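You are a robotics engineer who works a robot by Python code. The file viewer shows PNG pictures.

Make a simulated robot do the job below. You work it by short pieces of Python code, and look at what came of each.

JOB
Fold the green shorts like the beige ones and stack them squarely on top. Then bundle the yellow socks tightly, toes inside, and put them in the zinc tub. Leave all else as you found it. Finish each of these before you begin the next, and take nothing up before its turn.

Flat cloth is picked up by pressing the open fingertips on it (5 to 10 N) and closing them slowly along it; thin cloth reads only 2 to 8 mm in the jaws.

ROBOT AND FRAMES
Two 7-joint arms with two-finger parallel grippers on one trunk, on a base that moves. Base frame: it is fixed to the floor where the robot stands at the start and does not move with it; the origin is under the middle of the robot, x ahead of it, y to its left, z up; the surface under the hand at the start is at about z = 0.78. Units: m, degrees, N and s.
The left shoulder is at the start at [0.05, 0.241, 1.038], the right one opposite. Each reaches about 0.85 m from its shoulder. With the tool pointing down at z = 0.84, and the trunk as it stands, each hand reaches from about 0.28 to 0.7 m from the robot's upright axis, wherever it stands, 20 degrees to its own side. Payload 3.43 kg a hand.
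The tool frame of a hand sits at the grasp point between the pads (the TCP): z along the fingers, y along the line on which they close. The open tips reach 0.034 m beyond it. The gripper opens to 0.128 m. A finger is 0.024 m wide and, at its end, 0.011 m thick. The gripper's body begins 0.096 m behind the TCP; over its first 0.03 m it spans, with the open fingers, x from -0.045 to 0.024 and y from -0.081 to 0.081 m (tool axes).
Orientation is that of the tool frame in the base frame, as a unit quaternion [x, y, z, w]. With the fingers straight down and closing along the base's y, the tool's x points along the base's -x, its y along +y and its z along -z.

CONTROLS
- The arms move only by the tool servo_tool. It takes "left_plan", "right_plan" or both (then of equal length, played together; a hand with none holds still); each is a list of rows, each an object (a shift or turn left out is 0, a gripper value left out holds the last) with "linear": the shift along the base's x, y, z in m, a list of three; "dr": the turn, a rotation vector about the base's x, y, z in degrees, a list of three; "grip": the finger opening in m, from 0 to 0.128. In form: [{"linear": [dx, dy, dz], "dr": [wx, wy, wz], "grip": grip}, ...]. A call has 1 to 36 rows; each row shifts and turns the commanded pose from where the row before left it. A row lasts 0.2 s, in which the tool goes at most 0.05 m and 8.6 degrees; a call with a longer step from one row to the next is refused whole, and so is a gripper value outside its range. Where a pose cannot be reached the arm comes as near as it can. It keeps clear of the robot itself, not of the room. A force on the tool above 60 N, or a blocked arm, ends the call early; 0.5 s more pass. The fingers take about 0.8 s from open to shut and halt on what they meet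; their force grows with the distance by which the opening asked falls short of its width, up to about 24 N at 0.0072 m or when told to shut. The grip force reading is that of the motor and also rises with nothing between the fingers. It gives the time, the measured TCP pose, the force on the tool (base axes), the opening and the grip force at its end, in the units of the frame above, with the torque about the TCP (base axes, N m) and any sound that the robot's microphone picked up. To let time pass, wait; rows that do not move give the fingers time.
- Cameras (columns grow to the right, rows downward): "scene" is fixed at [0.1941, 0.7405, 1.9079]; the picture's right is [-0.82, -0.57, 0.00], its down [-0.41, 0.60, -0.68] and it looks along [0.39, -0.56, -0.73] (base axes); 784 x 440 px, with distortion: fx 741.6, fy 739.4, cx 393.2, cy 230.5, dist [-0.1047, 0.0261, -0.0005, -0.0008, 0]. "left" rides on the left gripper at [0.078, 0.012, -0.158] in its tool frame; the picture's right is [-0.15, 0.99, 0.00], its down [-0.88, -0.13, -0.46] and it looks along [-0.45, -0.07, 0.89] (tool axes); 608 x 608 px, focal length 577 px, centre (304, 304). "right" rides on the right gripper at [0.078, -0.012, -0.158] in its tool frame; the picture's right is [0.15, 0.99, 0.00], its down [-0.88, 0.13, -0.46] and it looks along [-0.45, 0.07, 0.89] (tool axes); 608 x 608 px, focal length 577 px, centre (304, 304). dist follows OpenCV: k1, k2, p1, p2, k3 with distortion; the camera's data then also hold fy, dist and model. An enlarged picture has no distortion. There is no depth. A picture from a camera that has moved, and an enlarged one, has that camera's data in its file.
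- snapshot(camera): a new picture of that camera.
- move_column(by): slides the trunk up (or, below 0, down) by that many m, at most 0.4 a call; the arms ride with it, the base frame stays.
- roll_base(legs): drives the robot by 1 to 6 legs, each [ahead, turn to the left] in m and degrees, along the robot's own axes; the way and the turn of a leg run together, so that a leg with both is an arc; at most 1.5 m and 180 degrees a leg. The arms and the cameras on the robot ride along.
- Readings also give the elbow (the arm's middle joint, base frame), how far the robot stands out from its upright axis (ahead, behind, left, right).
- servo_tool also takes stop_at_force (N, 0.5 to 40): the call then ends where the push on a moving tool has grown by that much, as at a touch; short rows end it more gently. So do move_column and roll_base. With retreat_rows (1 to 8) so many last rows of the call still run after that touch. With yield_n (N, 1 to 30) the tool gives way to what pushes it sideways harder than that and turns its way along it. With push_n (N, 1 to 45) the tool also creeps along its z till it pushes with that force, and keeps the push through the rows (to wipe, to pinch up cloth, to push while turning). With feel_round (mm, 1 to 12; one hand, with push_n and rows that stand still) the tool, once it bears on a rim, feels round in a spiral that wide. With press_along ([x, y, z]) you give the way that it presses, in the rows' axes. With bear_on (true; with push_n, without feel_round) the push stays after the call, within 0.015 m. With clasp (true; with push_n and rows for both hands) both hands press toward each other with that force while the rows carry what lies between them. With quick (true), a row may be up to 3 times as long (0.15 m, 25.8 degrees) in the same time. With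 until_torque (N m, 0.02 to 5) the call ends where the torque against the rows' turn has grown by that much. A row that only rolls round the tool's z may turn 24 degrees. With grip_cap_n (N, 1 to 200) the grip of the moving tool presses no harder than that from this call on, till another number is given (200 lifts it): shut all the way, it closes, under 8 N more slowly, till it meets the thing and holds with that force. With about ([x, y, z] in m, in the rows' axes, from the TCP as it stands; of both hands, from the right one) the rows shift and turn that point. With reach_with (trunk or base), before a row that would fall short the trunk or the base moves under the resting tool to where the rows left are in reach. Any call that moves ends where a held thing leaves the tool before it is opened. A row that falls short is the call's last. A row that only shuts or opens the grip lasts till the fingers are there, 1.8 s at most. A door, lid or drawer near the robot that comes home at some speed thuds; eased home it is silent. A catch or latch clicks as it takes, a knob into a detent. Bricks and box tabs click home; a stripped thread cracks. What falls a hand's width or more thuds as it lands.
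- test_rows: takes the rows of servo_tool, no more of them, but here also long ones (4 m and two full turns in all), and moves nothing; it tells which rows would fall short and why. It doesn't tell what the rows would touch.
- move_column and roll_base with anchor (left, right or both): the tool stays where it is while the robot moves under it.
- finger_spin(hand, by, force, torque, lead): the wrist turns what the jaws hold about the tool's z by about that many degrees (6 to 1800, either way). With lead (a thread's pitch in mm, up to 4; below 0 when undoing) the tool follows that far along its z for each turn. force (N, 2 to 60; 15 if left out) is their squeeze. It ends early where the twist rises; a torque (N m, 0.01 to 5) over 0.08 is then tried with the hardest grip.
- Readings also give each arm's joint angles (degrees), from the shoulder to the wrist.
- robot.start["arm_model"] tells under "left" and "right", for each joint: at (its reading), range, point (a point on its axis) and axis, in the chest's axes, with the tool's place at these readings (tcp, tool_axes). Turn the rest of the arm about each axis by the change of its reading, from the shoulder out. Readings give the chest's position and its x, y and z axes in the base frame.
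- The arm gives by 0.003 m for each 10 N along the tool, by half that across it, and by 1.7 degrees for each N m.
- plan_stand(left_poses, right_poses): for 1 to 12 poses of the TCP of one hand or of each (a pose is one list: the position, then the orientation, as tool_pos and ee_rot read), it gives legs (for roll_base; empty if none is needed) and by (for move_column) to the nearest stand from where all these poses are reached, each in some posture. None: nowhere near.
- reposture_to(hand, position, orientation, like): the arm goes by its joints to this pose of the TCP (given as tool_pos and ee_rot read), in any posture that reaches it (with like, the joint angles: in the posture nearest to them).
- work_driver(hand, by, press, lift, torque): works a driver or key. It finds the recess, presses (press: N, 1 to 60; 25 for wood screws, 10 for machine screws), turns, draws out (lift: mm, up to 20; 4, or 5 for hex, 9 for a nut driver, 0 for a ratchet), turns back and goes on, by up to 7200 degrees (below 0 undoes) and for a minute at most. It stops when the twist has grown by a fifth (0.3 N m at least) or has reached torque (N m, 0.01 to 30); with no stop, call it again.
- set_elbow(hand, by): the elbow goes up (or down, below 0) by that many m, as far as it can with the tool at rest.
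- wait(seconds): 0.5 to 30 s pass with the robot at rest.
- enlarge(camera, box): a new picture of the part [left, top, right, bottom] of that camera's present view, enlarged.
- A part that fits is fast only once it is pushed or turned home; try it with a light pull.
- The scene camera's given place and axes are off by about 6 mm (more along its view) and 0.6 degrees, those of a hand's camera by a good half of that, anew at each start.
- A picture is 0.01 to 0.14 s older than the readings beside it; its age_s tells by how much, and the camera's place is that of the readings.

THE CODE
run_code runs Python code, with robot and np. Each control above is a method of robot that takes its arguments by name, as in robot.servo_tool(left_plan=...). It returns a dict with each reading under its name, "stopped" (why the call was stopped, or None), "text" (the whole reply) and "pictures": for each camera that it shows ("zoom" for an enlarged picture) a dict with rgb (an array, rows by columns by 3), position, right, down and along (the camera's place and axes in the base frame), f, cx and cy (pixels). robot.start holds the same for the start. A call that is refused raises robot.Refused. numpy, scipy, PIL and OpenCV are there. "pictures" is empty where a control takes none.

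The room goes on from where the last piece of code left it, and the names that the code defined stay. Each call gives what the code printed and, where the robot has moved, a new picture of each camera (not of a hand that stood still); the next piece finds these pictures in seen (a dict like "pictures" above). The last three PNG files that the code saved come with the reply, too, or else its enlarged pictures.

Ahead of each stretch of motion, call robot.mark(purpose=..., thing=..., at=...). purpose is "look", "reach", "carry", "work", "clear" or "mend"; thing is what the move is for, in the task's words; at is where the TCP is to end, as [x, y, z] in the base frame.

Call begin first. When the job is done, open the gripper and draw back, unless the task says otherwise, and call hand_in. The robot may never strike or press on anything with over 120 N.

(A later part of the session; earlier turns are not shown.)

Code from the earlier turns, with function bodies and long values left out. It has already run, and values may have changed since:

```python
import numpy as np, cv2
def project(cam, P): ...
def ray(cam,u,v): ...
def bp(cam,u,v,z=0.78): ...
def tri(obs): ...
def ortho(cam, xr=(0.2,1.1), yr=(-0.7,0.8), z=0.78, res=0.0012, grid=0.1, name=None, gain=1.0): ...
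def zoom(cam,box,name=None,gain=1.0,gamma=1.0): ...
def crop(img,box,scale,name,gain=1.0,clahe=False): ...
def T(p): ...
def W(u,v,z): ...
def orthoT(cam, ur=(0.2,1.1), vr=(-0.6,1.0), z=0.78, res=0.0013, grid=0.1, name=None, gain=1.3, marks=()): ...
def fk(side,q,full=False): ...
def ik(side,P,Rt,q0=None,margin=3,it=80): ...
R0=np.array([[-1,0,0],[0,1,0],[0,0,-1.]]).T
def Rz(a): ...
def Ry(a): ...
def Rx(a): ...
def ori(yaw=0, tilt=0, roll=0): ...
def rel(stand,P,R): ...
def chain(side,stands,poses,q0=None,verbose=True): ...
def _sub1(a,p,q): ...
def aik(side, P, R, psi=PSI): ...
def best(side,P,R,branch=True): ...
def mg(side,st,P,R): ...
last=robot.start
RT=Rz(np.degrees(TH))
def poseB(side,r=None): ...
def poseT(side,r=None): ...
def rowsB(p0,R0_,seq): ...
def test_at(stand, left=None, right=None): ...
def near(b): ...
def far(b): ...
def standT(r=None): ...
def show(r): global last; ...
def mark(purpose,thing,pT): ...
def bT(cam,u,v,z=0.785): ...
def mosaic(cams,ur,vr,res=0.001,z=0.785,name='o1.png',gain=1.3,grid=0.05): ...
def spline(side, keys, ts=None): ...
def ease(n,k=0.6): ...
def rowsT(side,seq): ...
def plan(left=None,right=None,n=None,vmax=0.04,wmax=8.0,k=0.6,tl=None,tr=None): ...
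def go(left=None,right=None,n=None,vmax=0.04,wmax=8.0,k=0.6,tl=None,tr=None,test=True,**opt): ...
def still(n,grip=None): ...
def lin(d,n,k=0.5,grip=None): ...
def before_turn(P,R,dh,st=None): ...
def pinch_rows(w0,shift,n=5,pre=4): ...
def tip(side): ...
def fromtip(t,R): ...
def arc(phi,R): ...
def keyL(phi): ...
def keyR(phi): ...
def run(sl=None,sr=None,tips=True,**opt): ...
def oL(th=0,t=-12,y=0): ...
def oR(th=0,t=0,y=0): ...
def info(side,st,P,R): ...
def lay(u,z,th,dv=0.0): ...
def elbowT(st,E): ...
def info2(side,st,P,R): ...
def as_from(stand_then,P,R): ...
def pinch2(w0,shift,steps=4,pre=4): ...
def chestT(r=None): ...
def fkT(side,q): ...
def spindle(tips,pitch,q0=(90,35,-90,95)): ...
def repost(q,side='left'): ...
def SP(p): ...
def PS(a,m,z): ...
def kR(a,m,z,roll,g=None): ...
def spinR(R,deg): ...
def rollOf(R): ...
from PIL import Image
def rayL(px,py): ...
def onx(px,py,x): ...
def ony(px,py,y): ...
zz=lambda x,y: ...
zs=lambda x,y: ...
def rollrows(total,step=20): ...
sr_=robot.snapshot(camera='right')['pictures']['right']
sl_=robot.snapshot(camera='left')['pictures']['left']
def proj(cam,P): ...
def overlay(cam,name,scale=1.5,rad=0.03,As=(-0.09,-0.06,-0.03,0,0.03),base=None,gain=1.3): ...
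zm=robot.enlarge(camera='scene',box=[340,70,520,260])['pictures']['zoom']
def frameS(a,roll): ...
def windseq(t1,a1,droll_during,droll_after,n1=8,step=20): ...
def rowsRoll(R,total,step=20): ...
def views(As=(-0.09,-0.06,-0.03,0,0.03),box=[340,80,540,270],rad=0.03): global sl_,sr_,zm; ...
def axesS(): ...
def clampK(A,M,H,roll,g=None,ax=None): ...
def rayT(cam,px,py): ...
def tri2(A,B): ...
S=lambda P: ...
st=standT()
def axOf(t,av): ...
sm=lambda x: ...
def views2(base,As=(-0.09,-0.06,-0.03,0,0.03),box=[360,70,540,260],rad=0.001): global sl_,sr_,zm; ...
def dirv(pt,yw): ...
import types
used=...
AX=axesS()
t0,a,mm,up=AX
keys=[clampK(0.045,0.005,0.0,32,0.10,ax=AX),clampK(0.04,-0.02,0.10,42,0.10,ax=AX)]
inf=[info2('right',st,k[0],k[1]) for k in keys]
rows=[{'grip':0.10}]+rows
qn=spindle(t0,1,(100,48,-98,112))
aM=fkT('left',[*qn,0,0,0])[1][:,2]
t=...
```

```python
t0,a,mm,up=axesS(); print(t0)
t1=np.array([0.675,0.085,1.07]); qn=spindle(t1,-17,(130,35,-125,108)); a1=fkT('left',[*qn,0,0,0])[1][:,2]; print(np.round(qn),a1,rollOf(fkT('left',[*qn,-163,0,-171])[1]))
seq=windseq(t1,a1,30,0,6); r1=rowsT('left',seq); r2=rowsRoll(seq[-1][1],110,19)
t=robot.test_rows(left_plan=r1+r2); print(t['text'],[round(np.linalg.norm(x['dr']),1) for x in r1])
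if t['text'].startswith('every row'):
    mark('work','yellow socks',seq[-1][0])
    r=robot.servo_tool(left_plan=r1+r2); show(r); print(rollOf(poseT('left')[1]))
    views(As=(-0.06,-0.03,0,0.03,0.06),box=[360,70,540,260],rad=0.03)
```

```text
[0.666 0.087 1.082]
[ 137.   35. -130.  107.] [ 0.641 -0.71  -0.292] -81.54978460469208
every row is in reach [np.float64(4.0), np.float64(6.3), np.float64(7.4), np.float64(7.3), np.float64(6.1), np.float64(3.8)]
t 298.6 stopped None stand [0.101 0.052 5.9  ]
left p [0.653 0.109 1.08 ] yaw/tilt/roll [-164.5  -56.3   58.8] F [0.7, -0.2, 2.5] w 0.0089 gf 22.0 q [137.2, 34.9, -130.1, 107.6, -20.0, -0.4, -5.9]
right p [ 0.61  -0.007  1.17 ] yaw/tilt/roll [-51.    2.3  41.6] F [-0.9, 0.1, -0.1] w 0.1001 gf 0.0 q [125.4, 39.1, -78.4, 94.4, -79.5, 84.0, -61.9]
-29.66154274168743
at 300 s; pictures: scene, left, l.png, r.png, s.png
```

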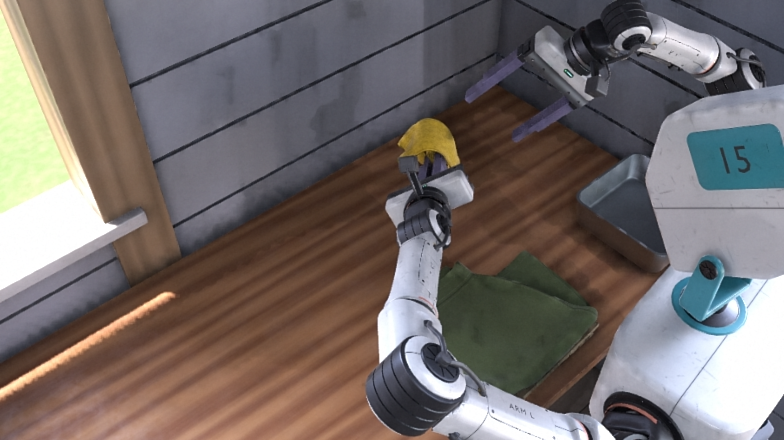

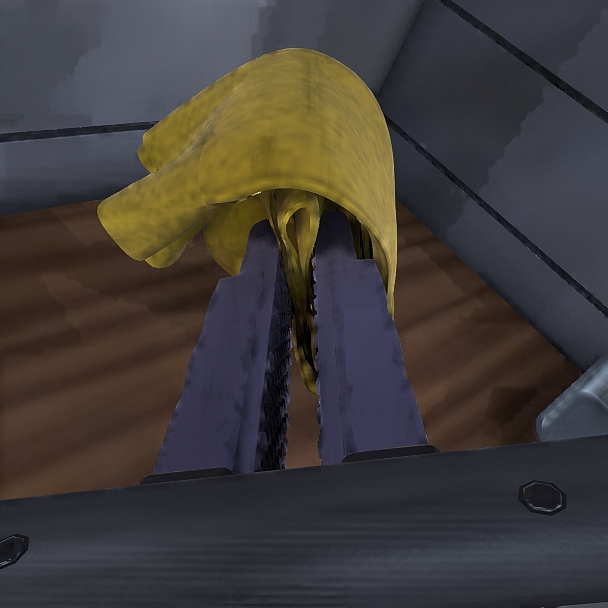

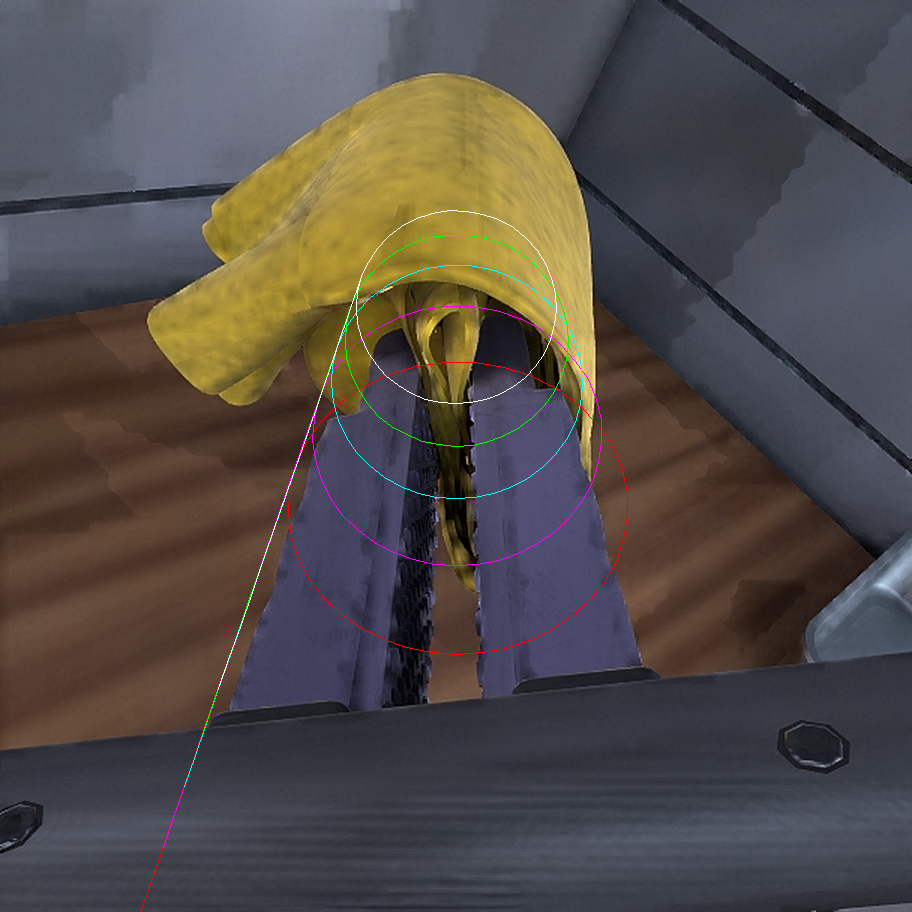

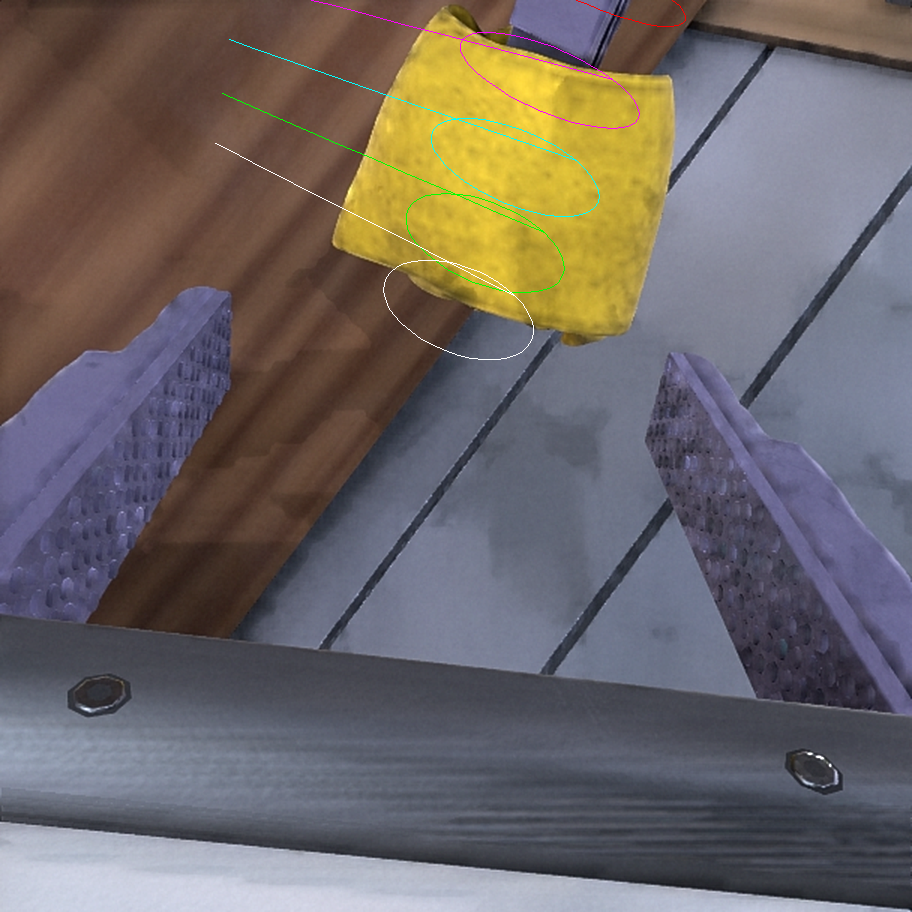

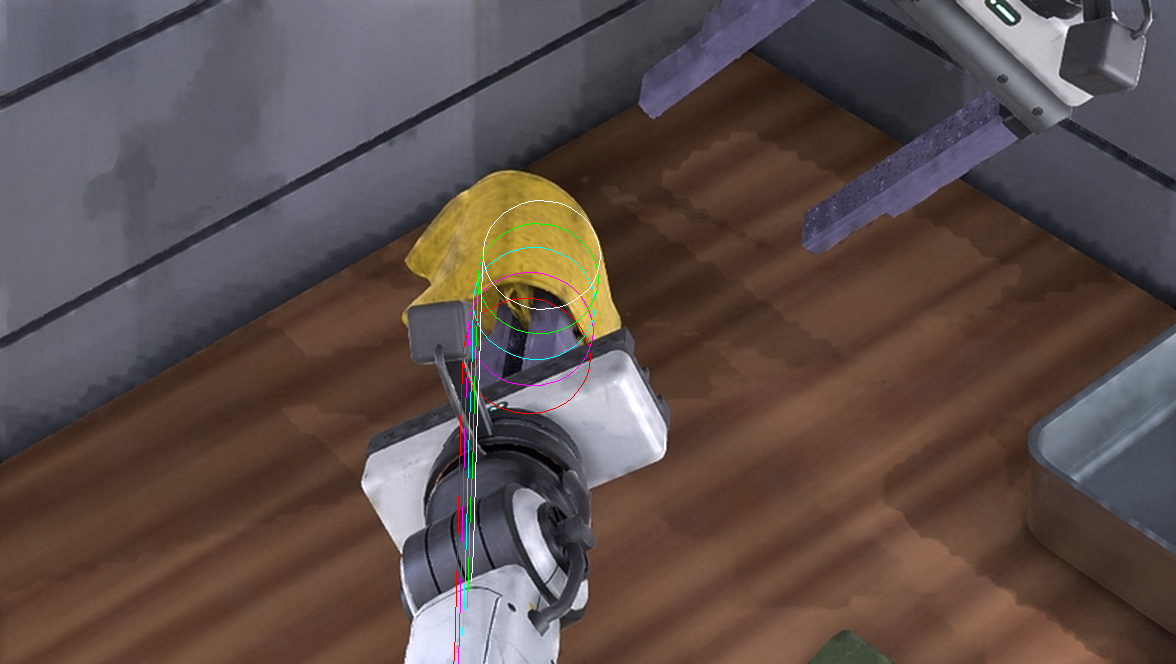

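```python
AX=axesS(); t0,a,mm,up=AX; rl0=rollOf(poseT('left')[1]); print(t0,a,rl0,S(tip('right')))
keys=[clampK(0.012,0.0,0.04,32,0.12,ax=AX),clampK(0.002,0.0,-0.055,28,0.12,ax=AX)]
inf=[info2('right',st,k[0],k[1]) for k in keys]; print(inf)
rp=plan(right=keys,vmax=0.025,wmax=5)['right_plan']; n=len(rp)
w=np.zeros(n); w[:5]=[6,14,18,14,6]; w*=(28-rl0)/w.sum()
lp=[{'dr':[float(x) for x in RT@a*d]} for d in w]
t=robot.test_rows(left_plan=lp,right_plan=rp); print(t['text'],n)
if t['text'].startswith('every row') and all(i!='out' and i[3]>-0.38 for i in inf):
    mark('reach','yellow socks',keys[-1][0])
    r=robot.servo_tool(left_plan=lp,right_plan=rp); show(r); print(rollOf(poseT('left')[1]),S(tip('right')))
    views(As=(-0.06,-0.03,0,0.03,0.06),box=[360,70,540,260],rad=0.03)
```

```text
[0.675 0.085 1.071] [ 0.644 -0.709 -0.287] -29.66154274168743 [ 0.003 -0.089  0.08 ]
[(38, array([ 131.,   24., -108.,   61.,  -42.,   75.,  -85.]), array([ 0.4 , -0.28,  1.23]), np.float64(-0.288)), (39, array([ 119.,   17., -100.,   59.,  -53.,   73.,  -80.]), array([ 0.44, -0.24,  1.18]), np.float64(-0.245))]
every row is in reach 10
t 302.9 stopped None stand [0.101 0.052 5.9  ]
left p [0.653 0.109 1.08 ] yaw/tilt/roll [ 70.9 -57.9 -56.7] F [2.6, 0.1, 2.9] w 0.0089 gf 22.0 q [137.1, 34.9, -129.9, 107.3, -48.5, 0.1, -34.9]
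right p [0.68  0.094 1.052] yaw/tilt/roll [-47.9 -17.   28.1] F [-0.5, -1.6, -0.6] w 0.1212 gf 0.0 q [108.4, 19.9, -80.3, 65.4, -71.4, 80.2, -72.5]
27.65940744184063 [ 0.002  0.025 -0.047]
at 303 s; pictures: scene, right, left, l.png, r.png, s.png
```

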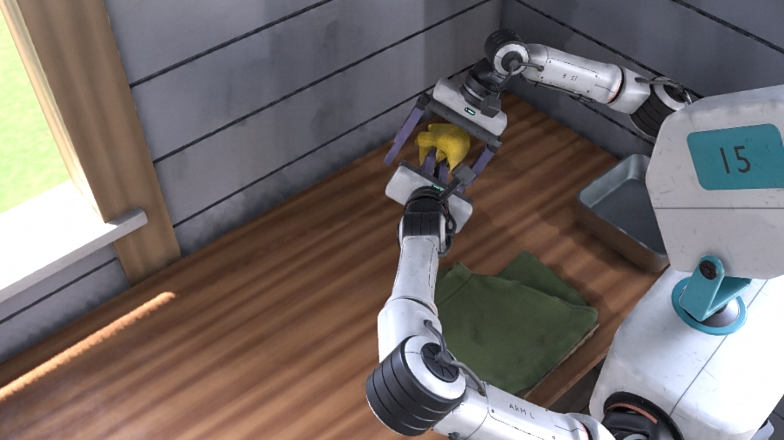

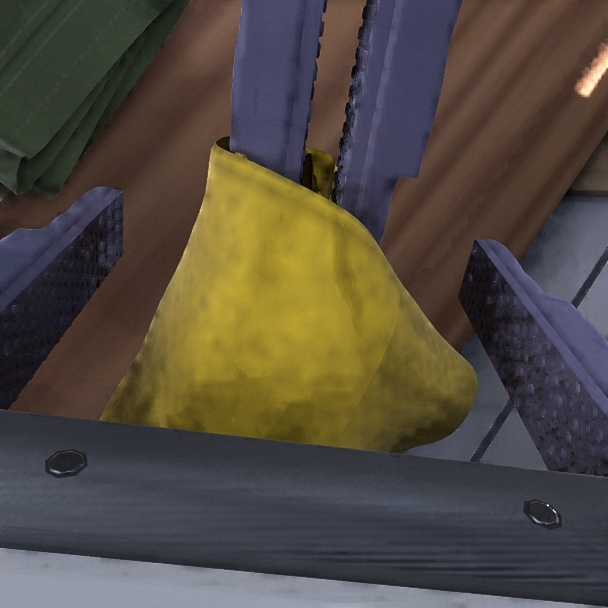

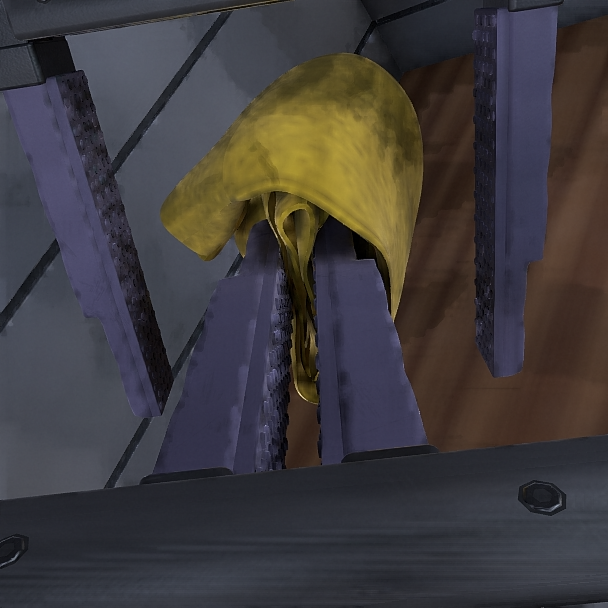

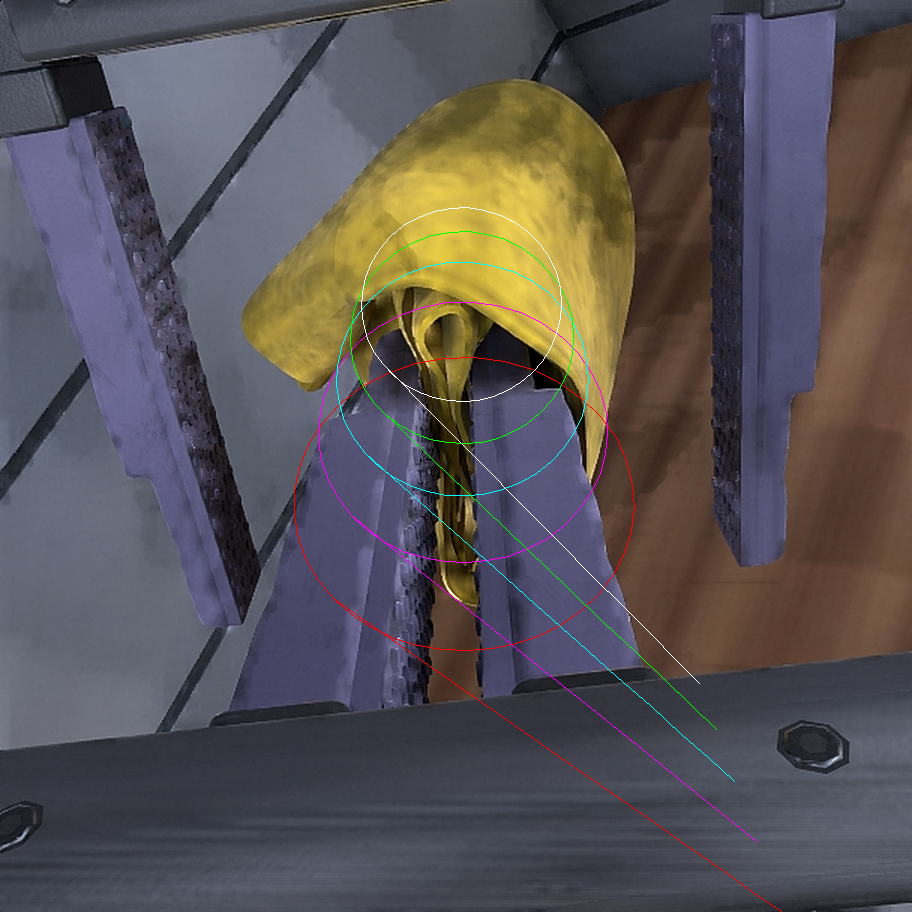

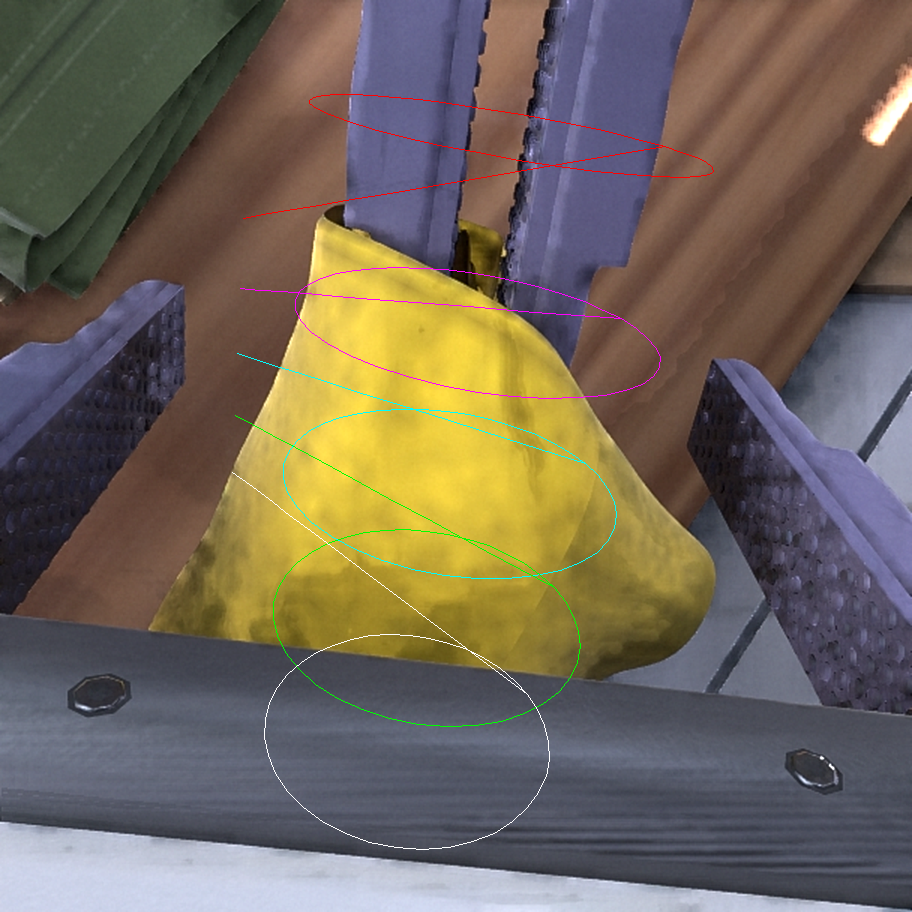

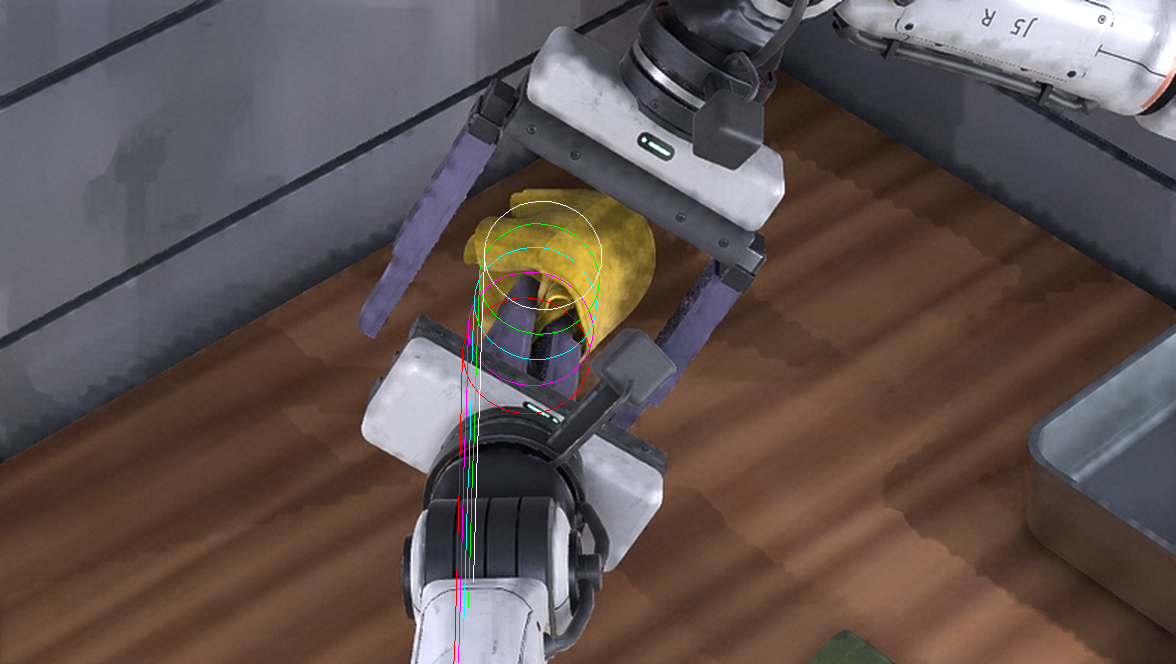

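```python
t0,a,mm,up=axesS()
zs_=robot.enlarge(camera='scene',box=[400,110,490,185])['pictures']['zoom']; Image.fromarray(np.clip(zs_['rgb']*1.4,0,255).astype(np.uint8)).save('s.png')
zl=robot.enlarge(camera='left',box=[120,30,500,420])['pictures']['zoom']; Image.fromarray(np.clip(zl['rgb']*1.7,0,255).astype(np.uint8)).save('l.png')
pR,RR=poseT('right'); nn=RR[:,1]; zf=RR[:,2]
N=lambda P:np.round([(P-t0)@a,(P-t0)@nn,(P-t0)@zf],3)
for n_,A_,B_ in (('cuff near corner',(sl_,243/1.5,318/1.5),(sr_,715/1.5,575/1.5)),('cuff near corner',(sl_,243/1.5,318/1.5),(zm,467/1.5,245/1.5)),('cuff low',(sl_,310/1.5,388/1.5),(zm,468/1.5,262/1.5)),('near edge top',(sl_,420/1.5,285/1.5),(sr_,500/1.5,305/1.5)),('flare',(sl_,633/1.5,200/1.5),(zm,655/1.5,255/1.5))):
    P,e=tri2(A_,B_); print(n_,N(P),round(e,4))
for ps in ((513,193),(590,188),(640,215),(655,255)):
    o,d=rayT(zm,ps[0]/1.5,ps[1]/1.5); print(ps,*[N(o+d*((t0+A*a-o)@a)/(d@a)) for A in (0.03,0.05,0.07)])
for pl in ((520,80),(600,130),(635,220),(400,130)):
    o,d=rayT(sl_,pl[0]/1.5,pl[1]/1.5); print(pl,*[N(o+d*((t0+A*a-o)@a)/(d@a)) for A in (0.03,0.05,0.07)])
```

```text
cuff near corner [-0.004  0.044 -0.024] 0.005
cuff near corner [-0.018  0.045 -0.022] 0.0131
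cuff low [0.005 0.038 0.   ] 0.0036
near edge top [-0.047  0.001 -0.038] 0.0032
flare [ 0.103 -0.059 -0.015] 0.0034
(513, 193) [ 0.03   0.035 -0.032] [ 0.05   0.032 -0.024] [ 0.07   0.029 -0.017]
(590, 188) [ 0.03   0.004 -0.054] [ 0.05   0.001 -0.047] [ 0.07  -0.002 -0.04 ]
(640, 215) [ 0.03  -0.024 -0.056] [ 0.05  -0.028 -0.049] [ 0.07  -0.032 -0.042]
(655, 255) [ 0.03  -0.042 -0.042] [ 0.05  -0.046 -0.035] [ 0.07  -0.05  -0.027]
(520, 80) [ 0.03  -0.023 -0.063] [ 0.05  -0.024 -0.061] [ 0.07  -0.025 -0.06 ]
(600, 130) [ 0.03  -0.041 -0.049] [ 0.05  -0.043 -0.046] [ 0.07  -0.046 -0.044]
(635, 220) [ 0.03  -0.048 -0.026] [ 0.05  -0.052 -0.021] [ 0.07  -0.055 -0.017]
(400, 130) [ 0.03   0.007 -0.056] [ 0.05   0.009 -0.054] [ 0.07   0.01  -0.052]
at 303 s; pictures: s.png, l.png
```

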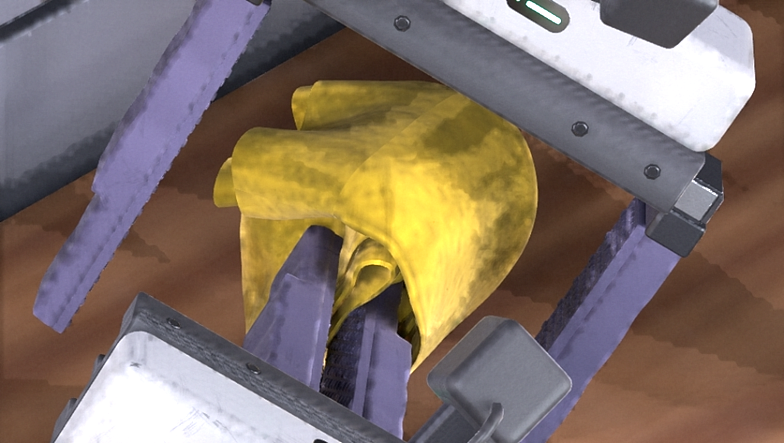

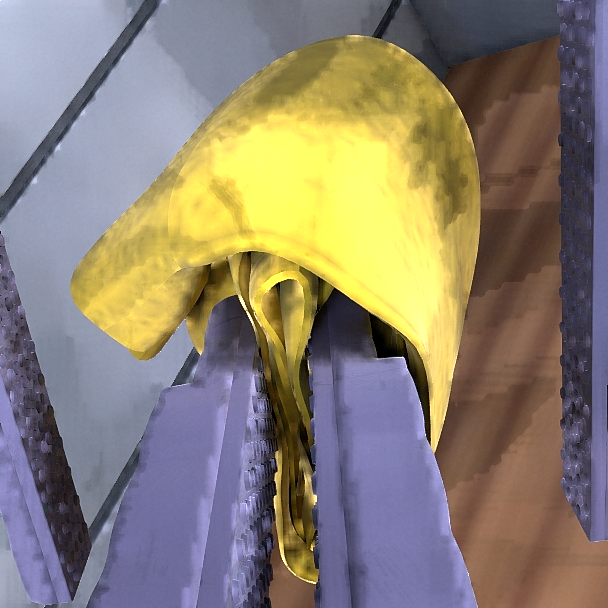

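```python
t0,a,mm,up=axesS(); rl0=rollOf(poseT('left')[1])
a1=dirv(-2,-49); t1=t0+np.array([0,0,-0.015])
SL=[];SRr=[]
for s in ease(10,0.6):
    ax=axOf(t0*(1-s)+t1*s,a*(1-s)+a1*s); R_=frameS(ax[1],rl0+(-28-rl0)*s)
    SL.append((ax[0]-0.034*ax[1],R_,None))
    SRr.append(clampK(0.002+0.028*s,0.008*s,-0.055,28-14*s,0.128,ax=ax))
print(info2('right',st,*SRr[-1][:2]))
lp=rowsT('left',SL); rp=rowsT('right',SRr)
print(max(np.linalg.norm(x.get('dr',[0])) for x in lp))
t=robot.test_rows(left_plan=lp,right_plan=rp); print(t['text'])
if t['text'].startswith('every row'):
    mark('work','yellow socks',SRr[-1][0])
    r=robot.servo_tool(left_plan=lp,right_plan=rp); show(r)
    t0,a,mm,up=axesS(); print(S(tip('right')),rollOf(poseT('left')[1]))
    views(As=(-0.06,-0.03,0,0.03,0.06),box=[360,70,540,260],rad=0.03)
```

```text
(24, array([ 120.,    2., -107.,   37.,  -57.,   90.,  -90.]), array([ 0.45, -0.16,  1.19]), np.float64(-0.167))
7.410269349011099
every row is in reach
t 305.9 stopped None stand [0.101 0.052 5.9  ]
left p [0.653 0.11  1.057] yaw/tilt/roll [-142.9  -62.3   85.5] F [0.7, 0.1, 2.5] w 0.0086 gf 21.3 q [112.0, 45.0, -112.2, 112.0, -35.6, -12.3, -13.7]
right p [0.704 0.07  1.036] yaw/tilt/roll [-48.6  -2.1  14.1] F [-0.1, 0.4, -0.6] w 0.1279 gf 0.0 q [112.8, 5.8, -87.8, 43.8, -76.3, 95.1, -84.6]
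[ 0.031  0.02  -0.049] -27.64449417271999
at 308 s; pictures: scene, right, left, l.png, r.png, s.png
```

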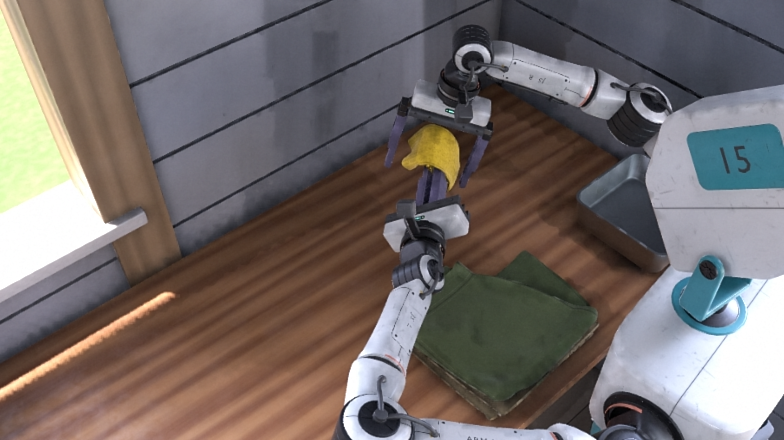

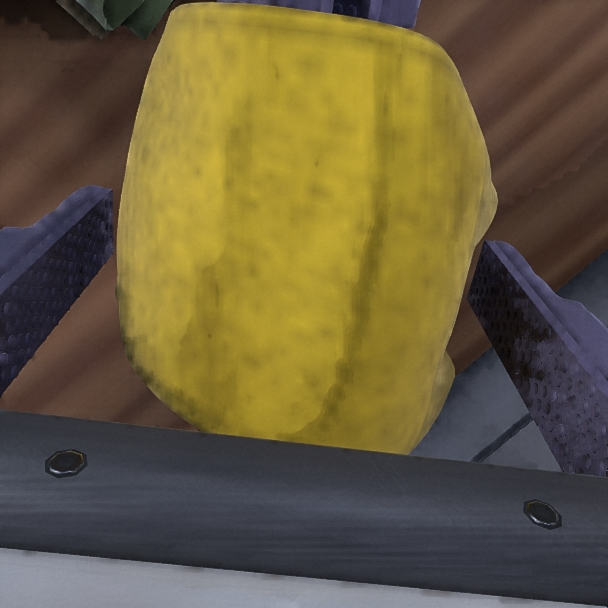

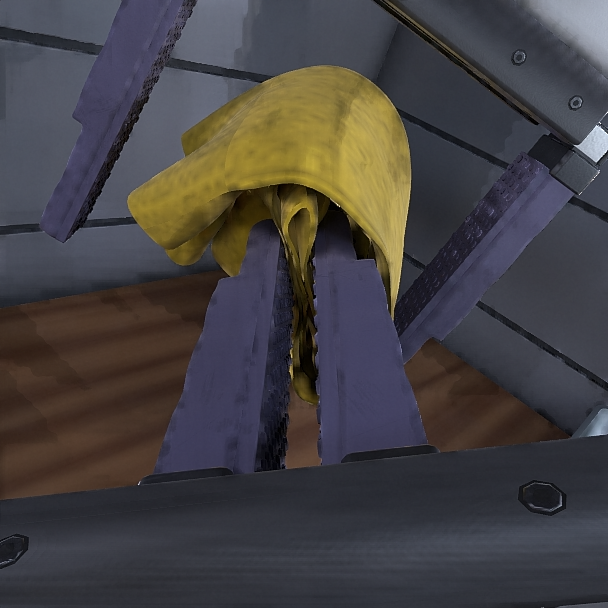

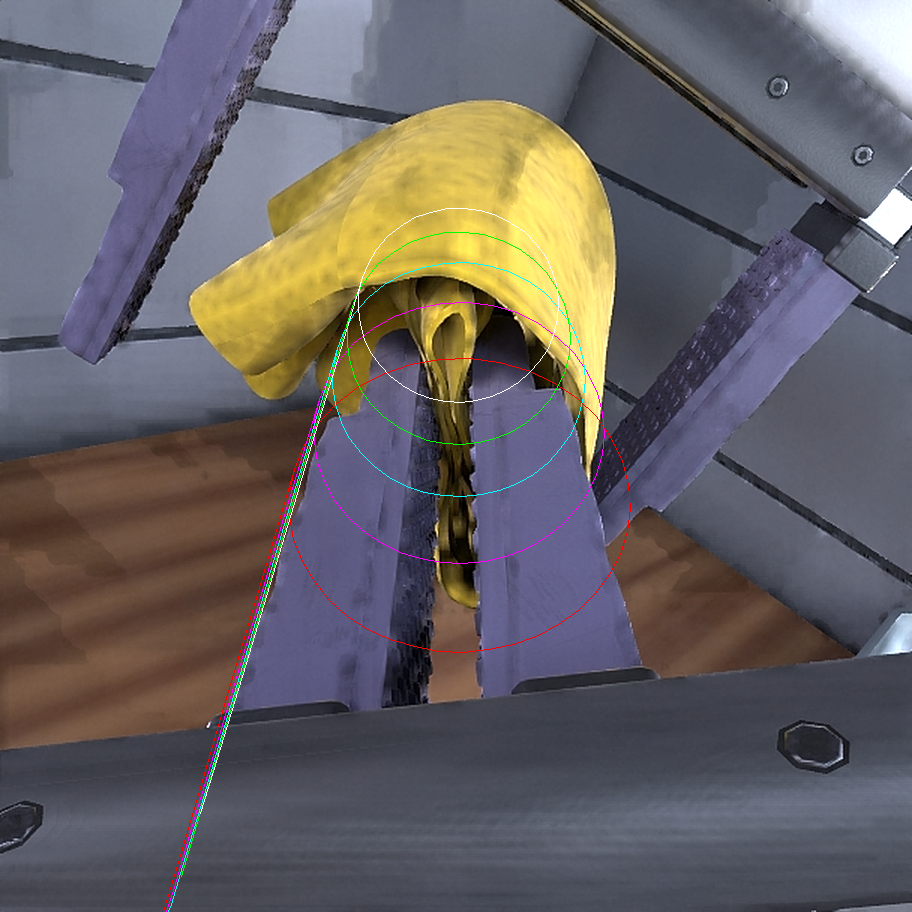

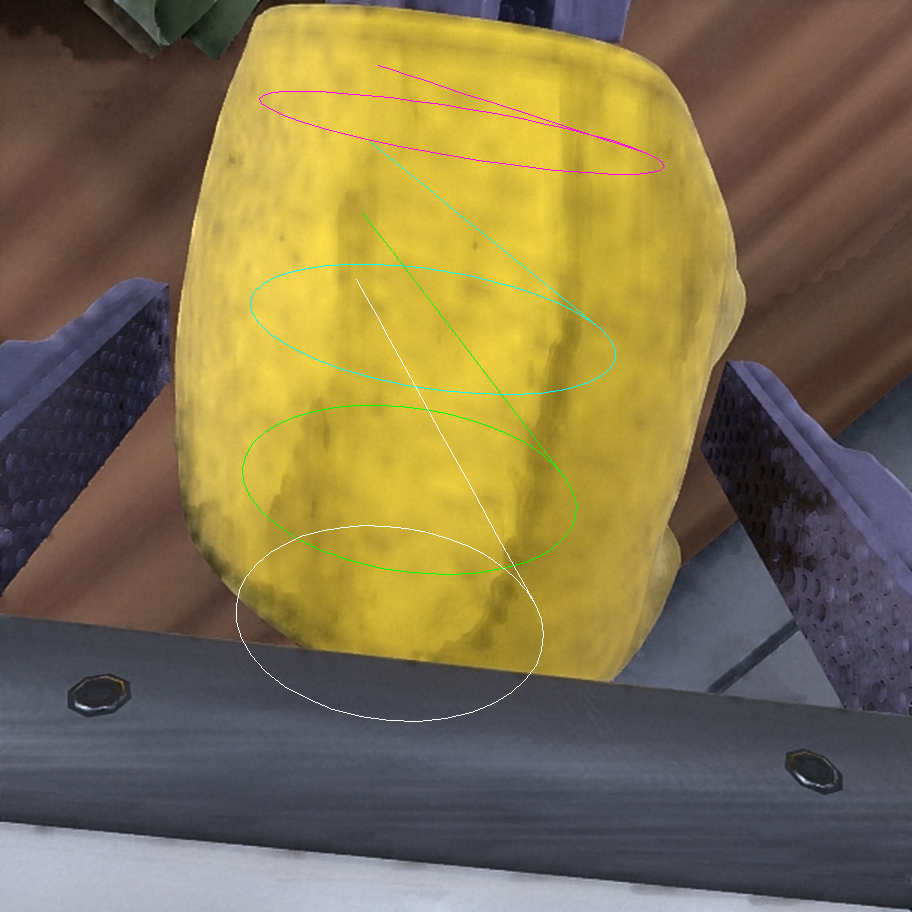

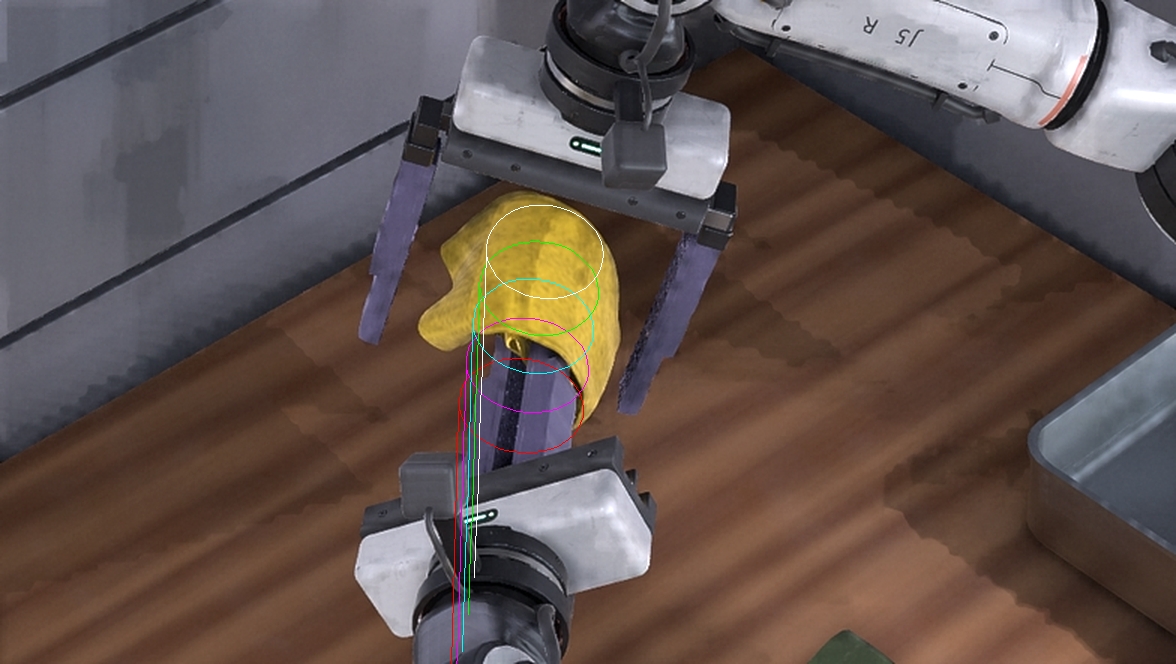

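```python
AX=axesS(); AX0=AX; t0,a,mm,up=AX
k=clampK(0.030,0.002,-0.055,14,ax=AX)
mark('reach','yellow socks',k[0])
rows=lin(k[0]-poseT('right')[0],2); rows[0]['grip']=0.09; rows[1]['grip']=0.06
r=robot.servo_tool(right_plan=rows+[{'grip':0.0}],grip_cap_n=200); show(r)
print(S(tip('right')))
views(As=(-0.06,-0.03,0,0.03,0.06),box=[360,70,540,260],rad=0.03)
```

```text
t 310.6 stopped None stand [0.101 0.052 5.9  ]
left p [0.653 0.112 1.056] yaw/tilt/roll [-143.1  -62.9   85.1] F [1.6, 2.9, 2.2] w 0.0096 gf 24.1 q [112.2, 45.1, -112.6, 112.1, -35.7, -12.5, -14.2]
right p [0.699 0.066 1.034] yaw/tilt/roll [-48.6  -2.   13.8] F [1.0, -2.6, -0.2] w 0.0192 gf 23.6 q [112.7, 7.1, -87.7, 46.3, -76.2, 95.2, -83.6]
[ 0.031  0.014 -0.052]
at 312 s; pictures: scene, right, l.png, r.png, s.png
```

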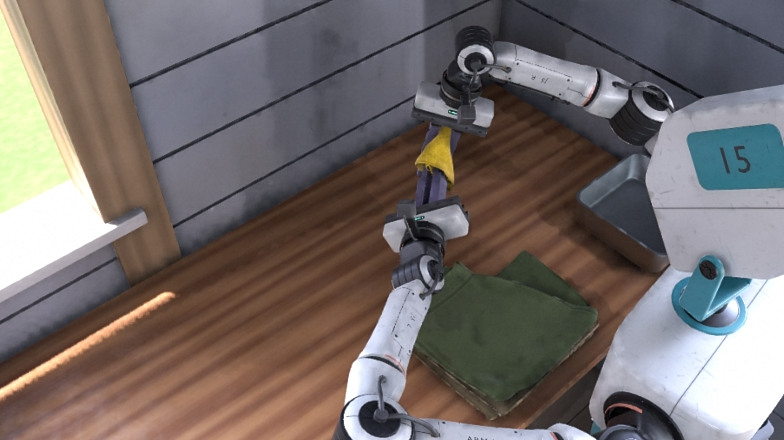

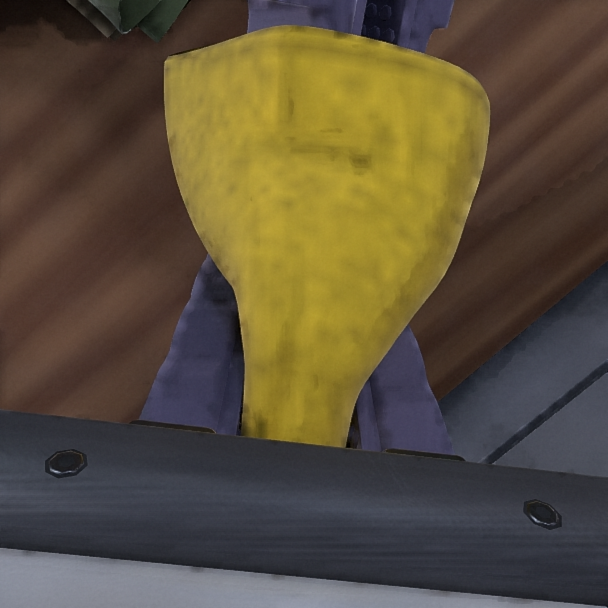

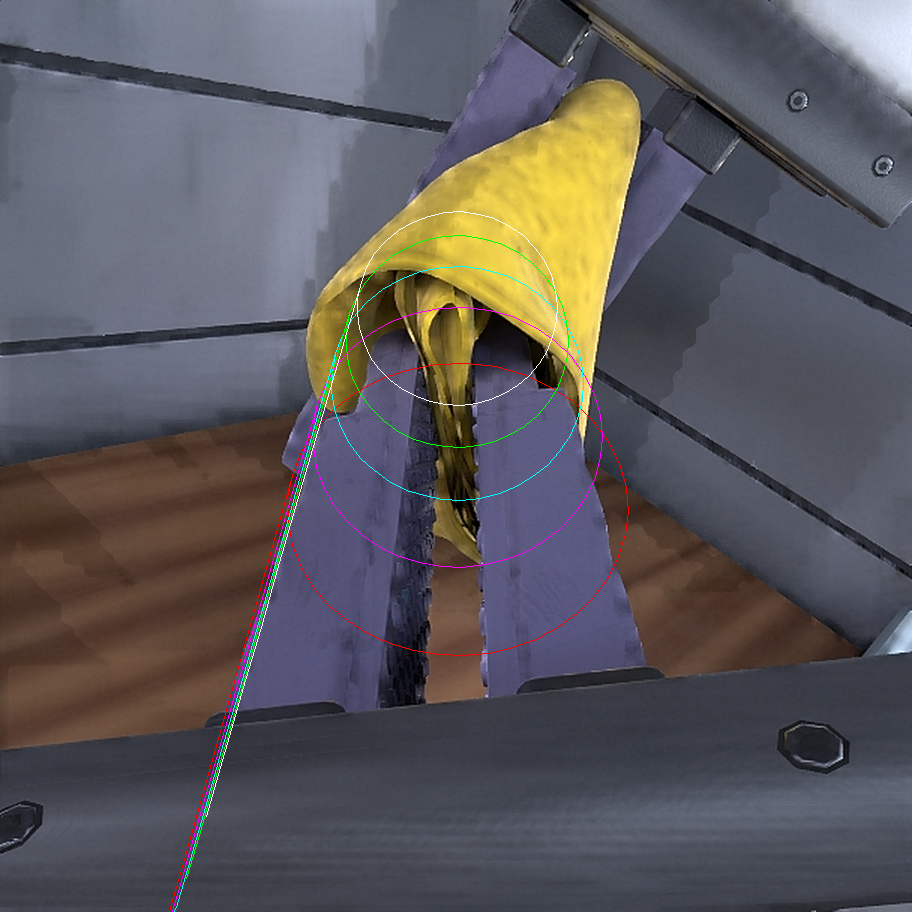

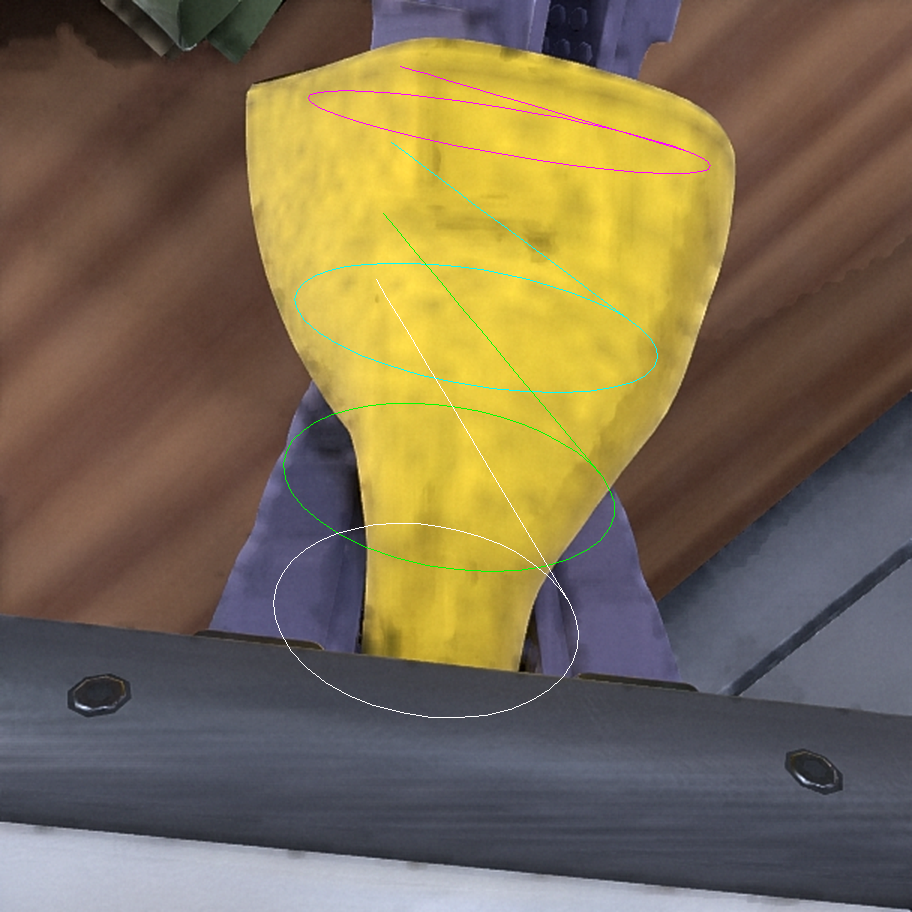

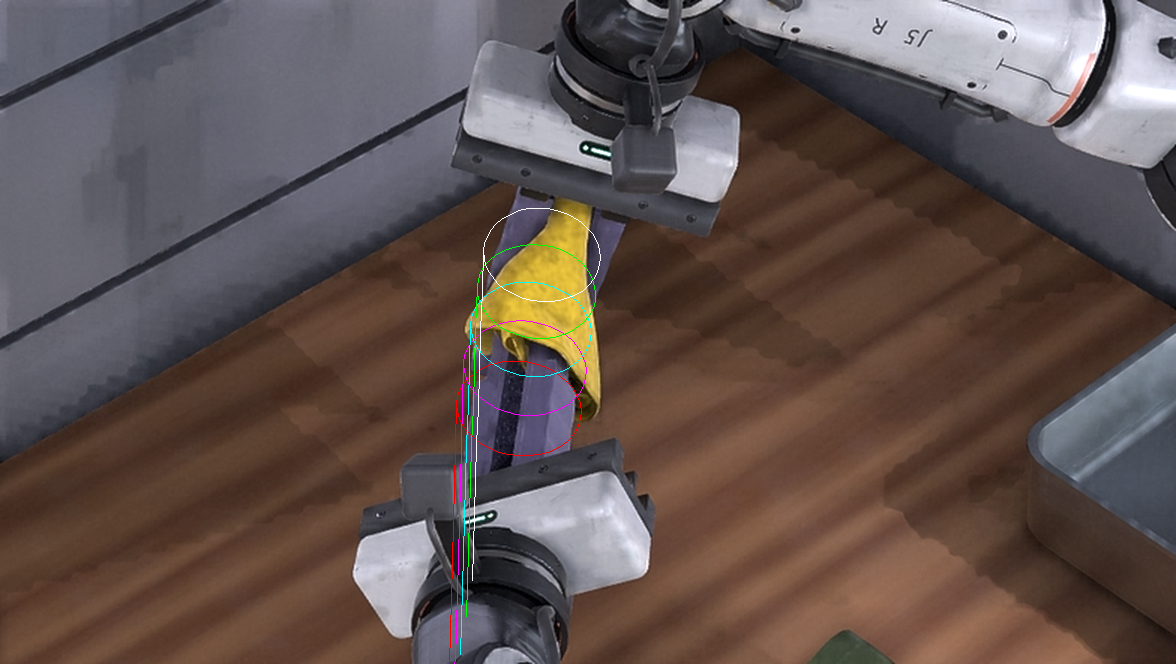

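```python
mark('clear','yellow socks',poseT('left')[0]-a*0.075)
rows=[{'grip':0.017}]+[{'linear':[float(x) for x in RT@(-a*d)]} for d in (0.003,0.005,0.006,0.007,0.008,0.009,0.011,0.012,0.009,0.005)]
t=robot.test_rows(left_plan=rows); print(t['text'])
r=robot.servo_tool(left_plan=rows); show(r)
views2(t0,As=(-0.06,-0.03,0,0.03,0.06),rad=0.03)
```

```text
every row is in reach
t 316.1 stopped None stand [0.101 0.052 5.9  ]
left p [0.603 0.167 1.059] yaw/tilt/roll [-142.8  -62.    85.3] F [0.5, 0.4, 3.3] w 0.0168 gf 0.1 q [114.3, 60.2, -112.8, 122.7, -36.8, -7.4, -15.6]
right p [0.7   0.068 1.035] yaw/tilt/roll [-48.5  -2.1  14. ] F [-0.8, -0.8, -0.1] w 0.0161 gf 22.4 q [112.7, 6.9, -87.6, 45.9, -76.2, 95.0, -83.7]
at 318 s; pictures: scene, right, left, l.png, r.png, s.png
```

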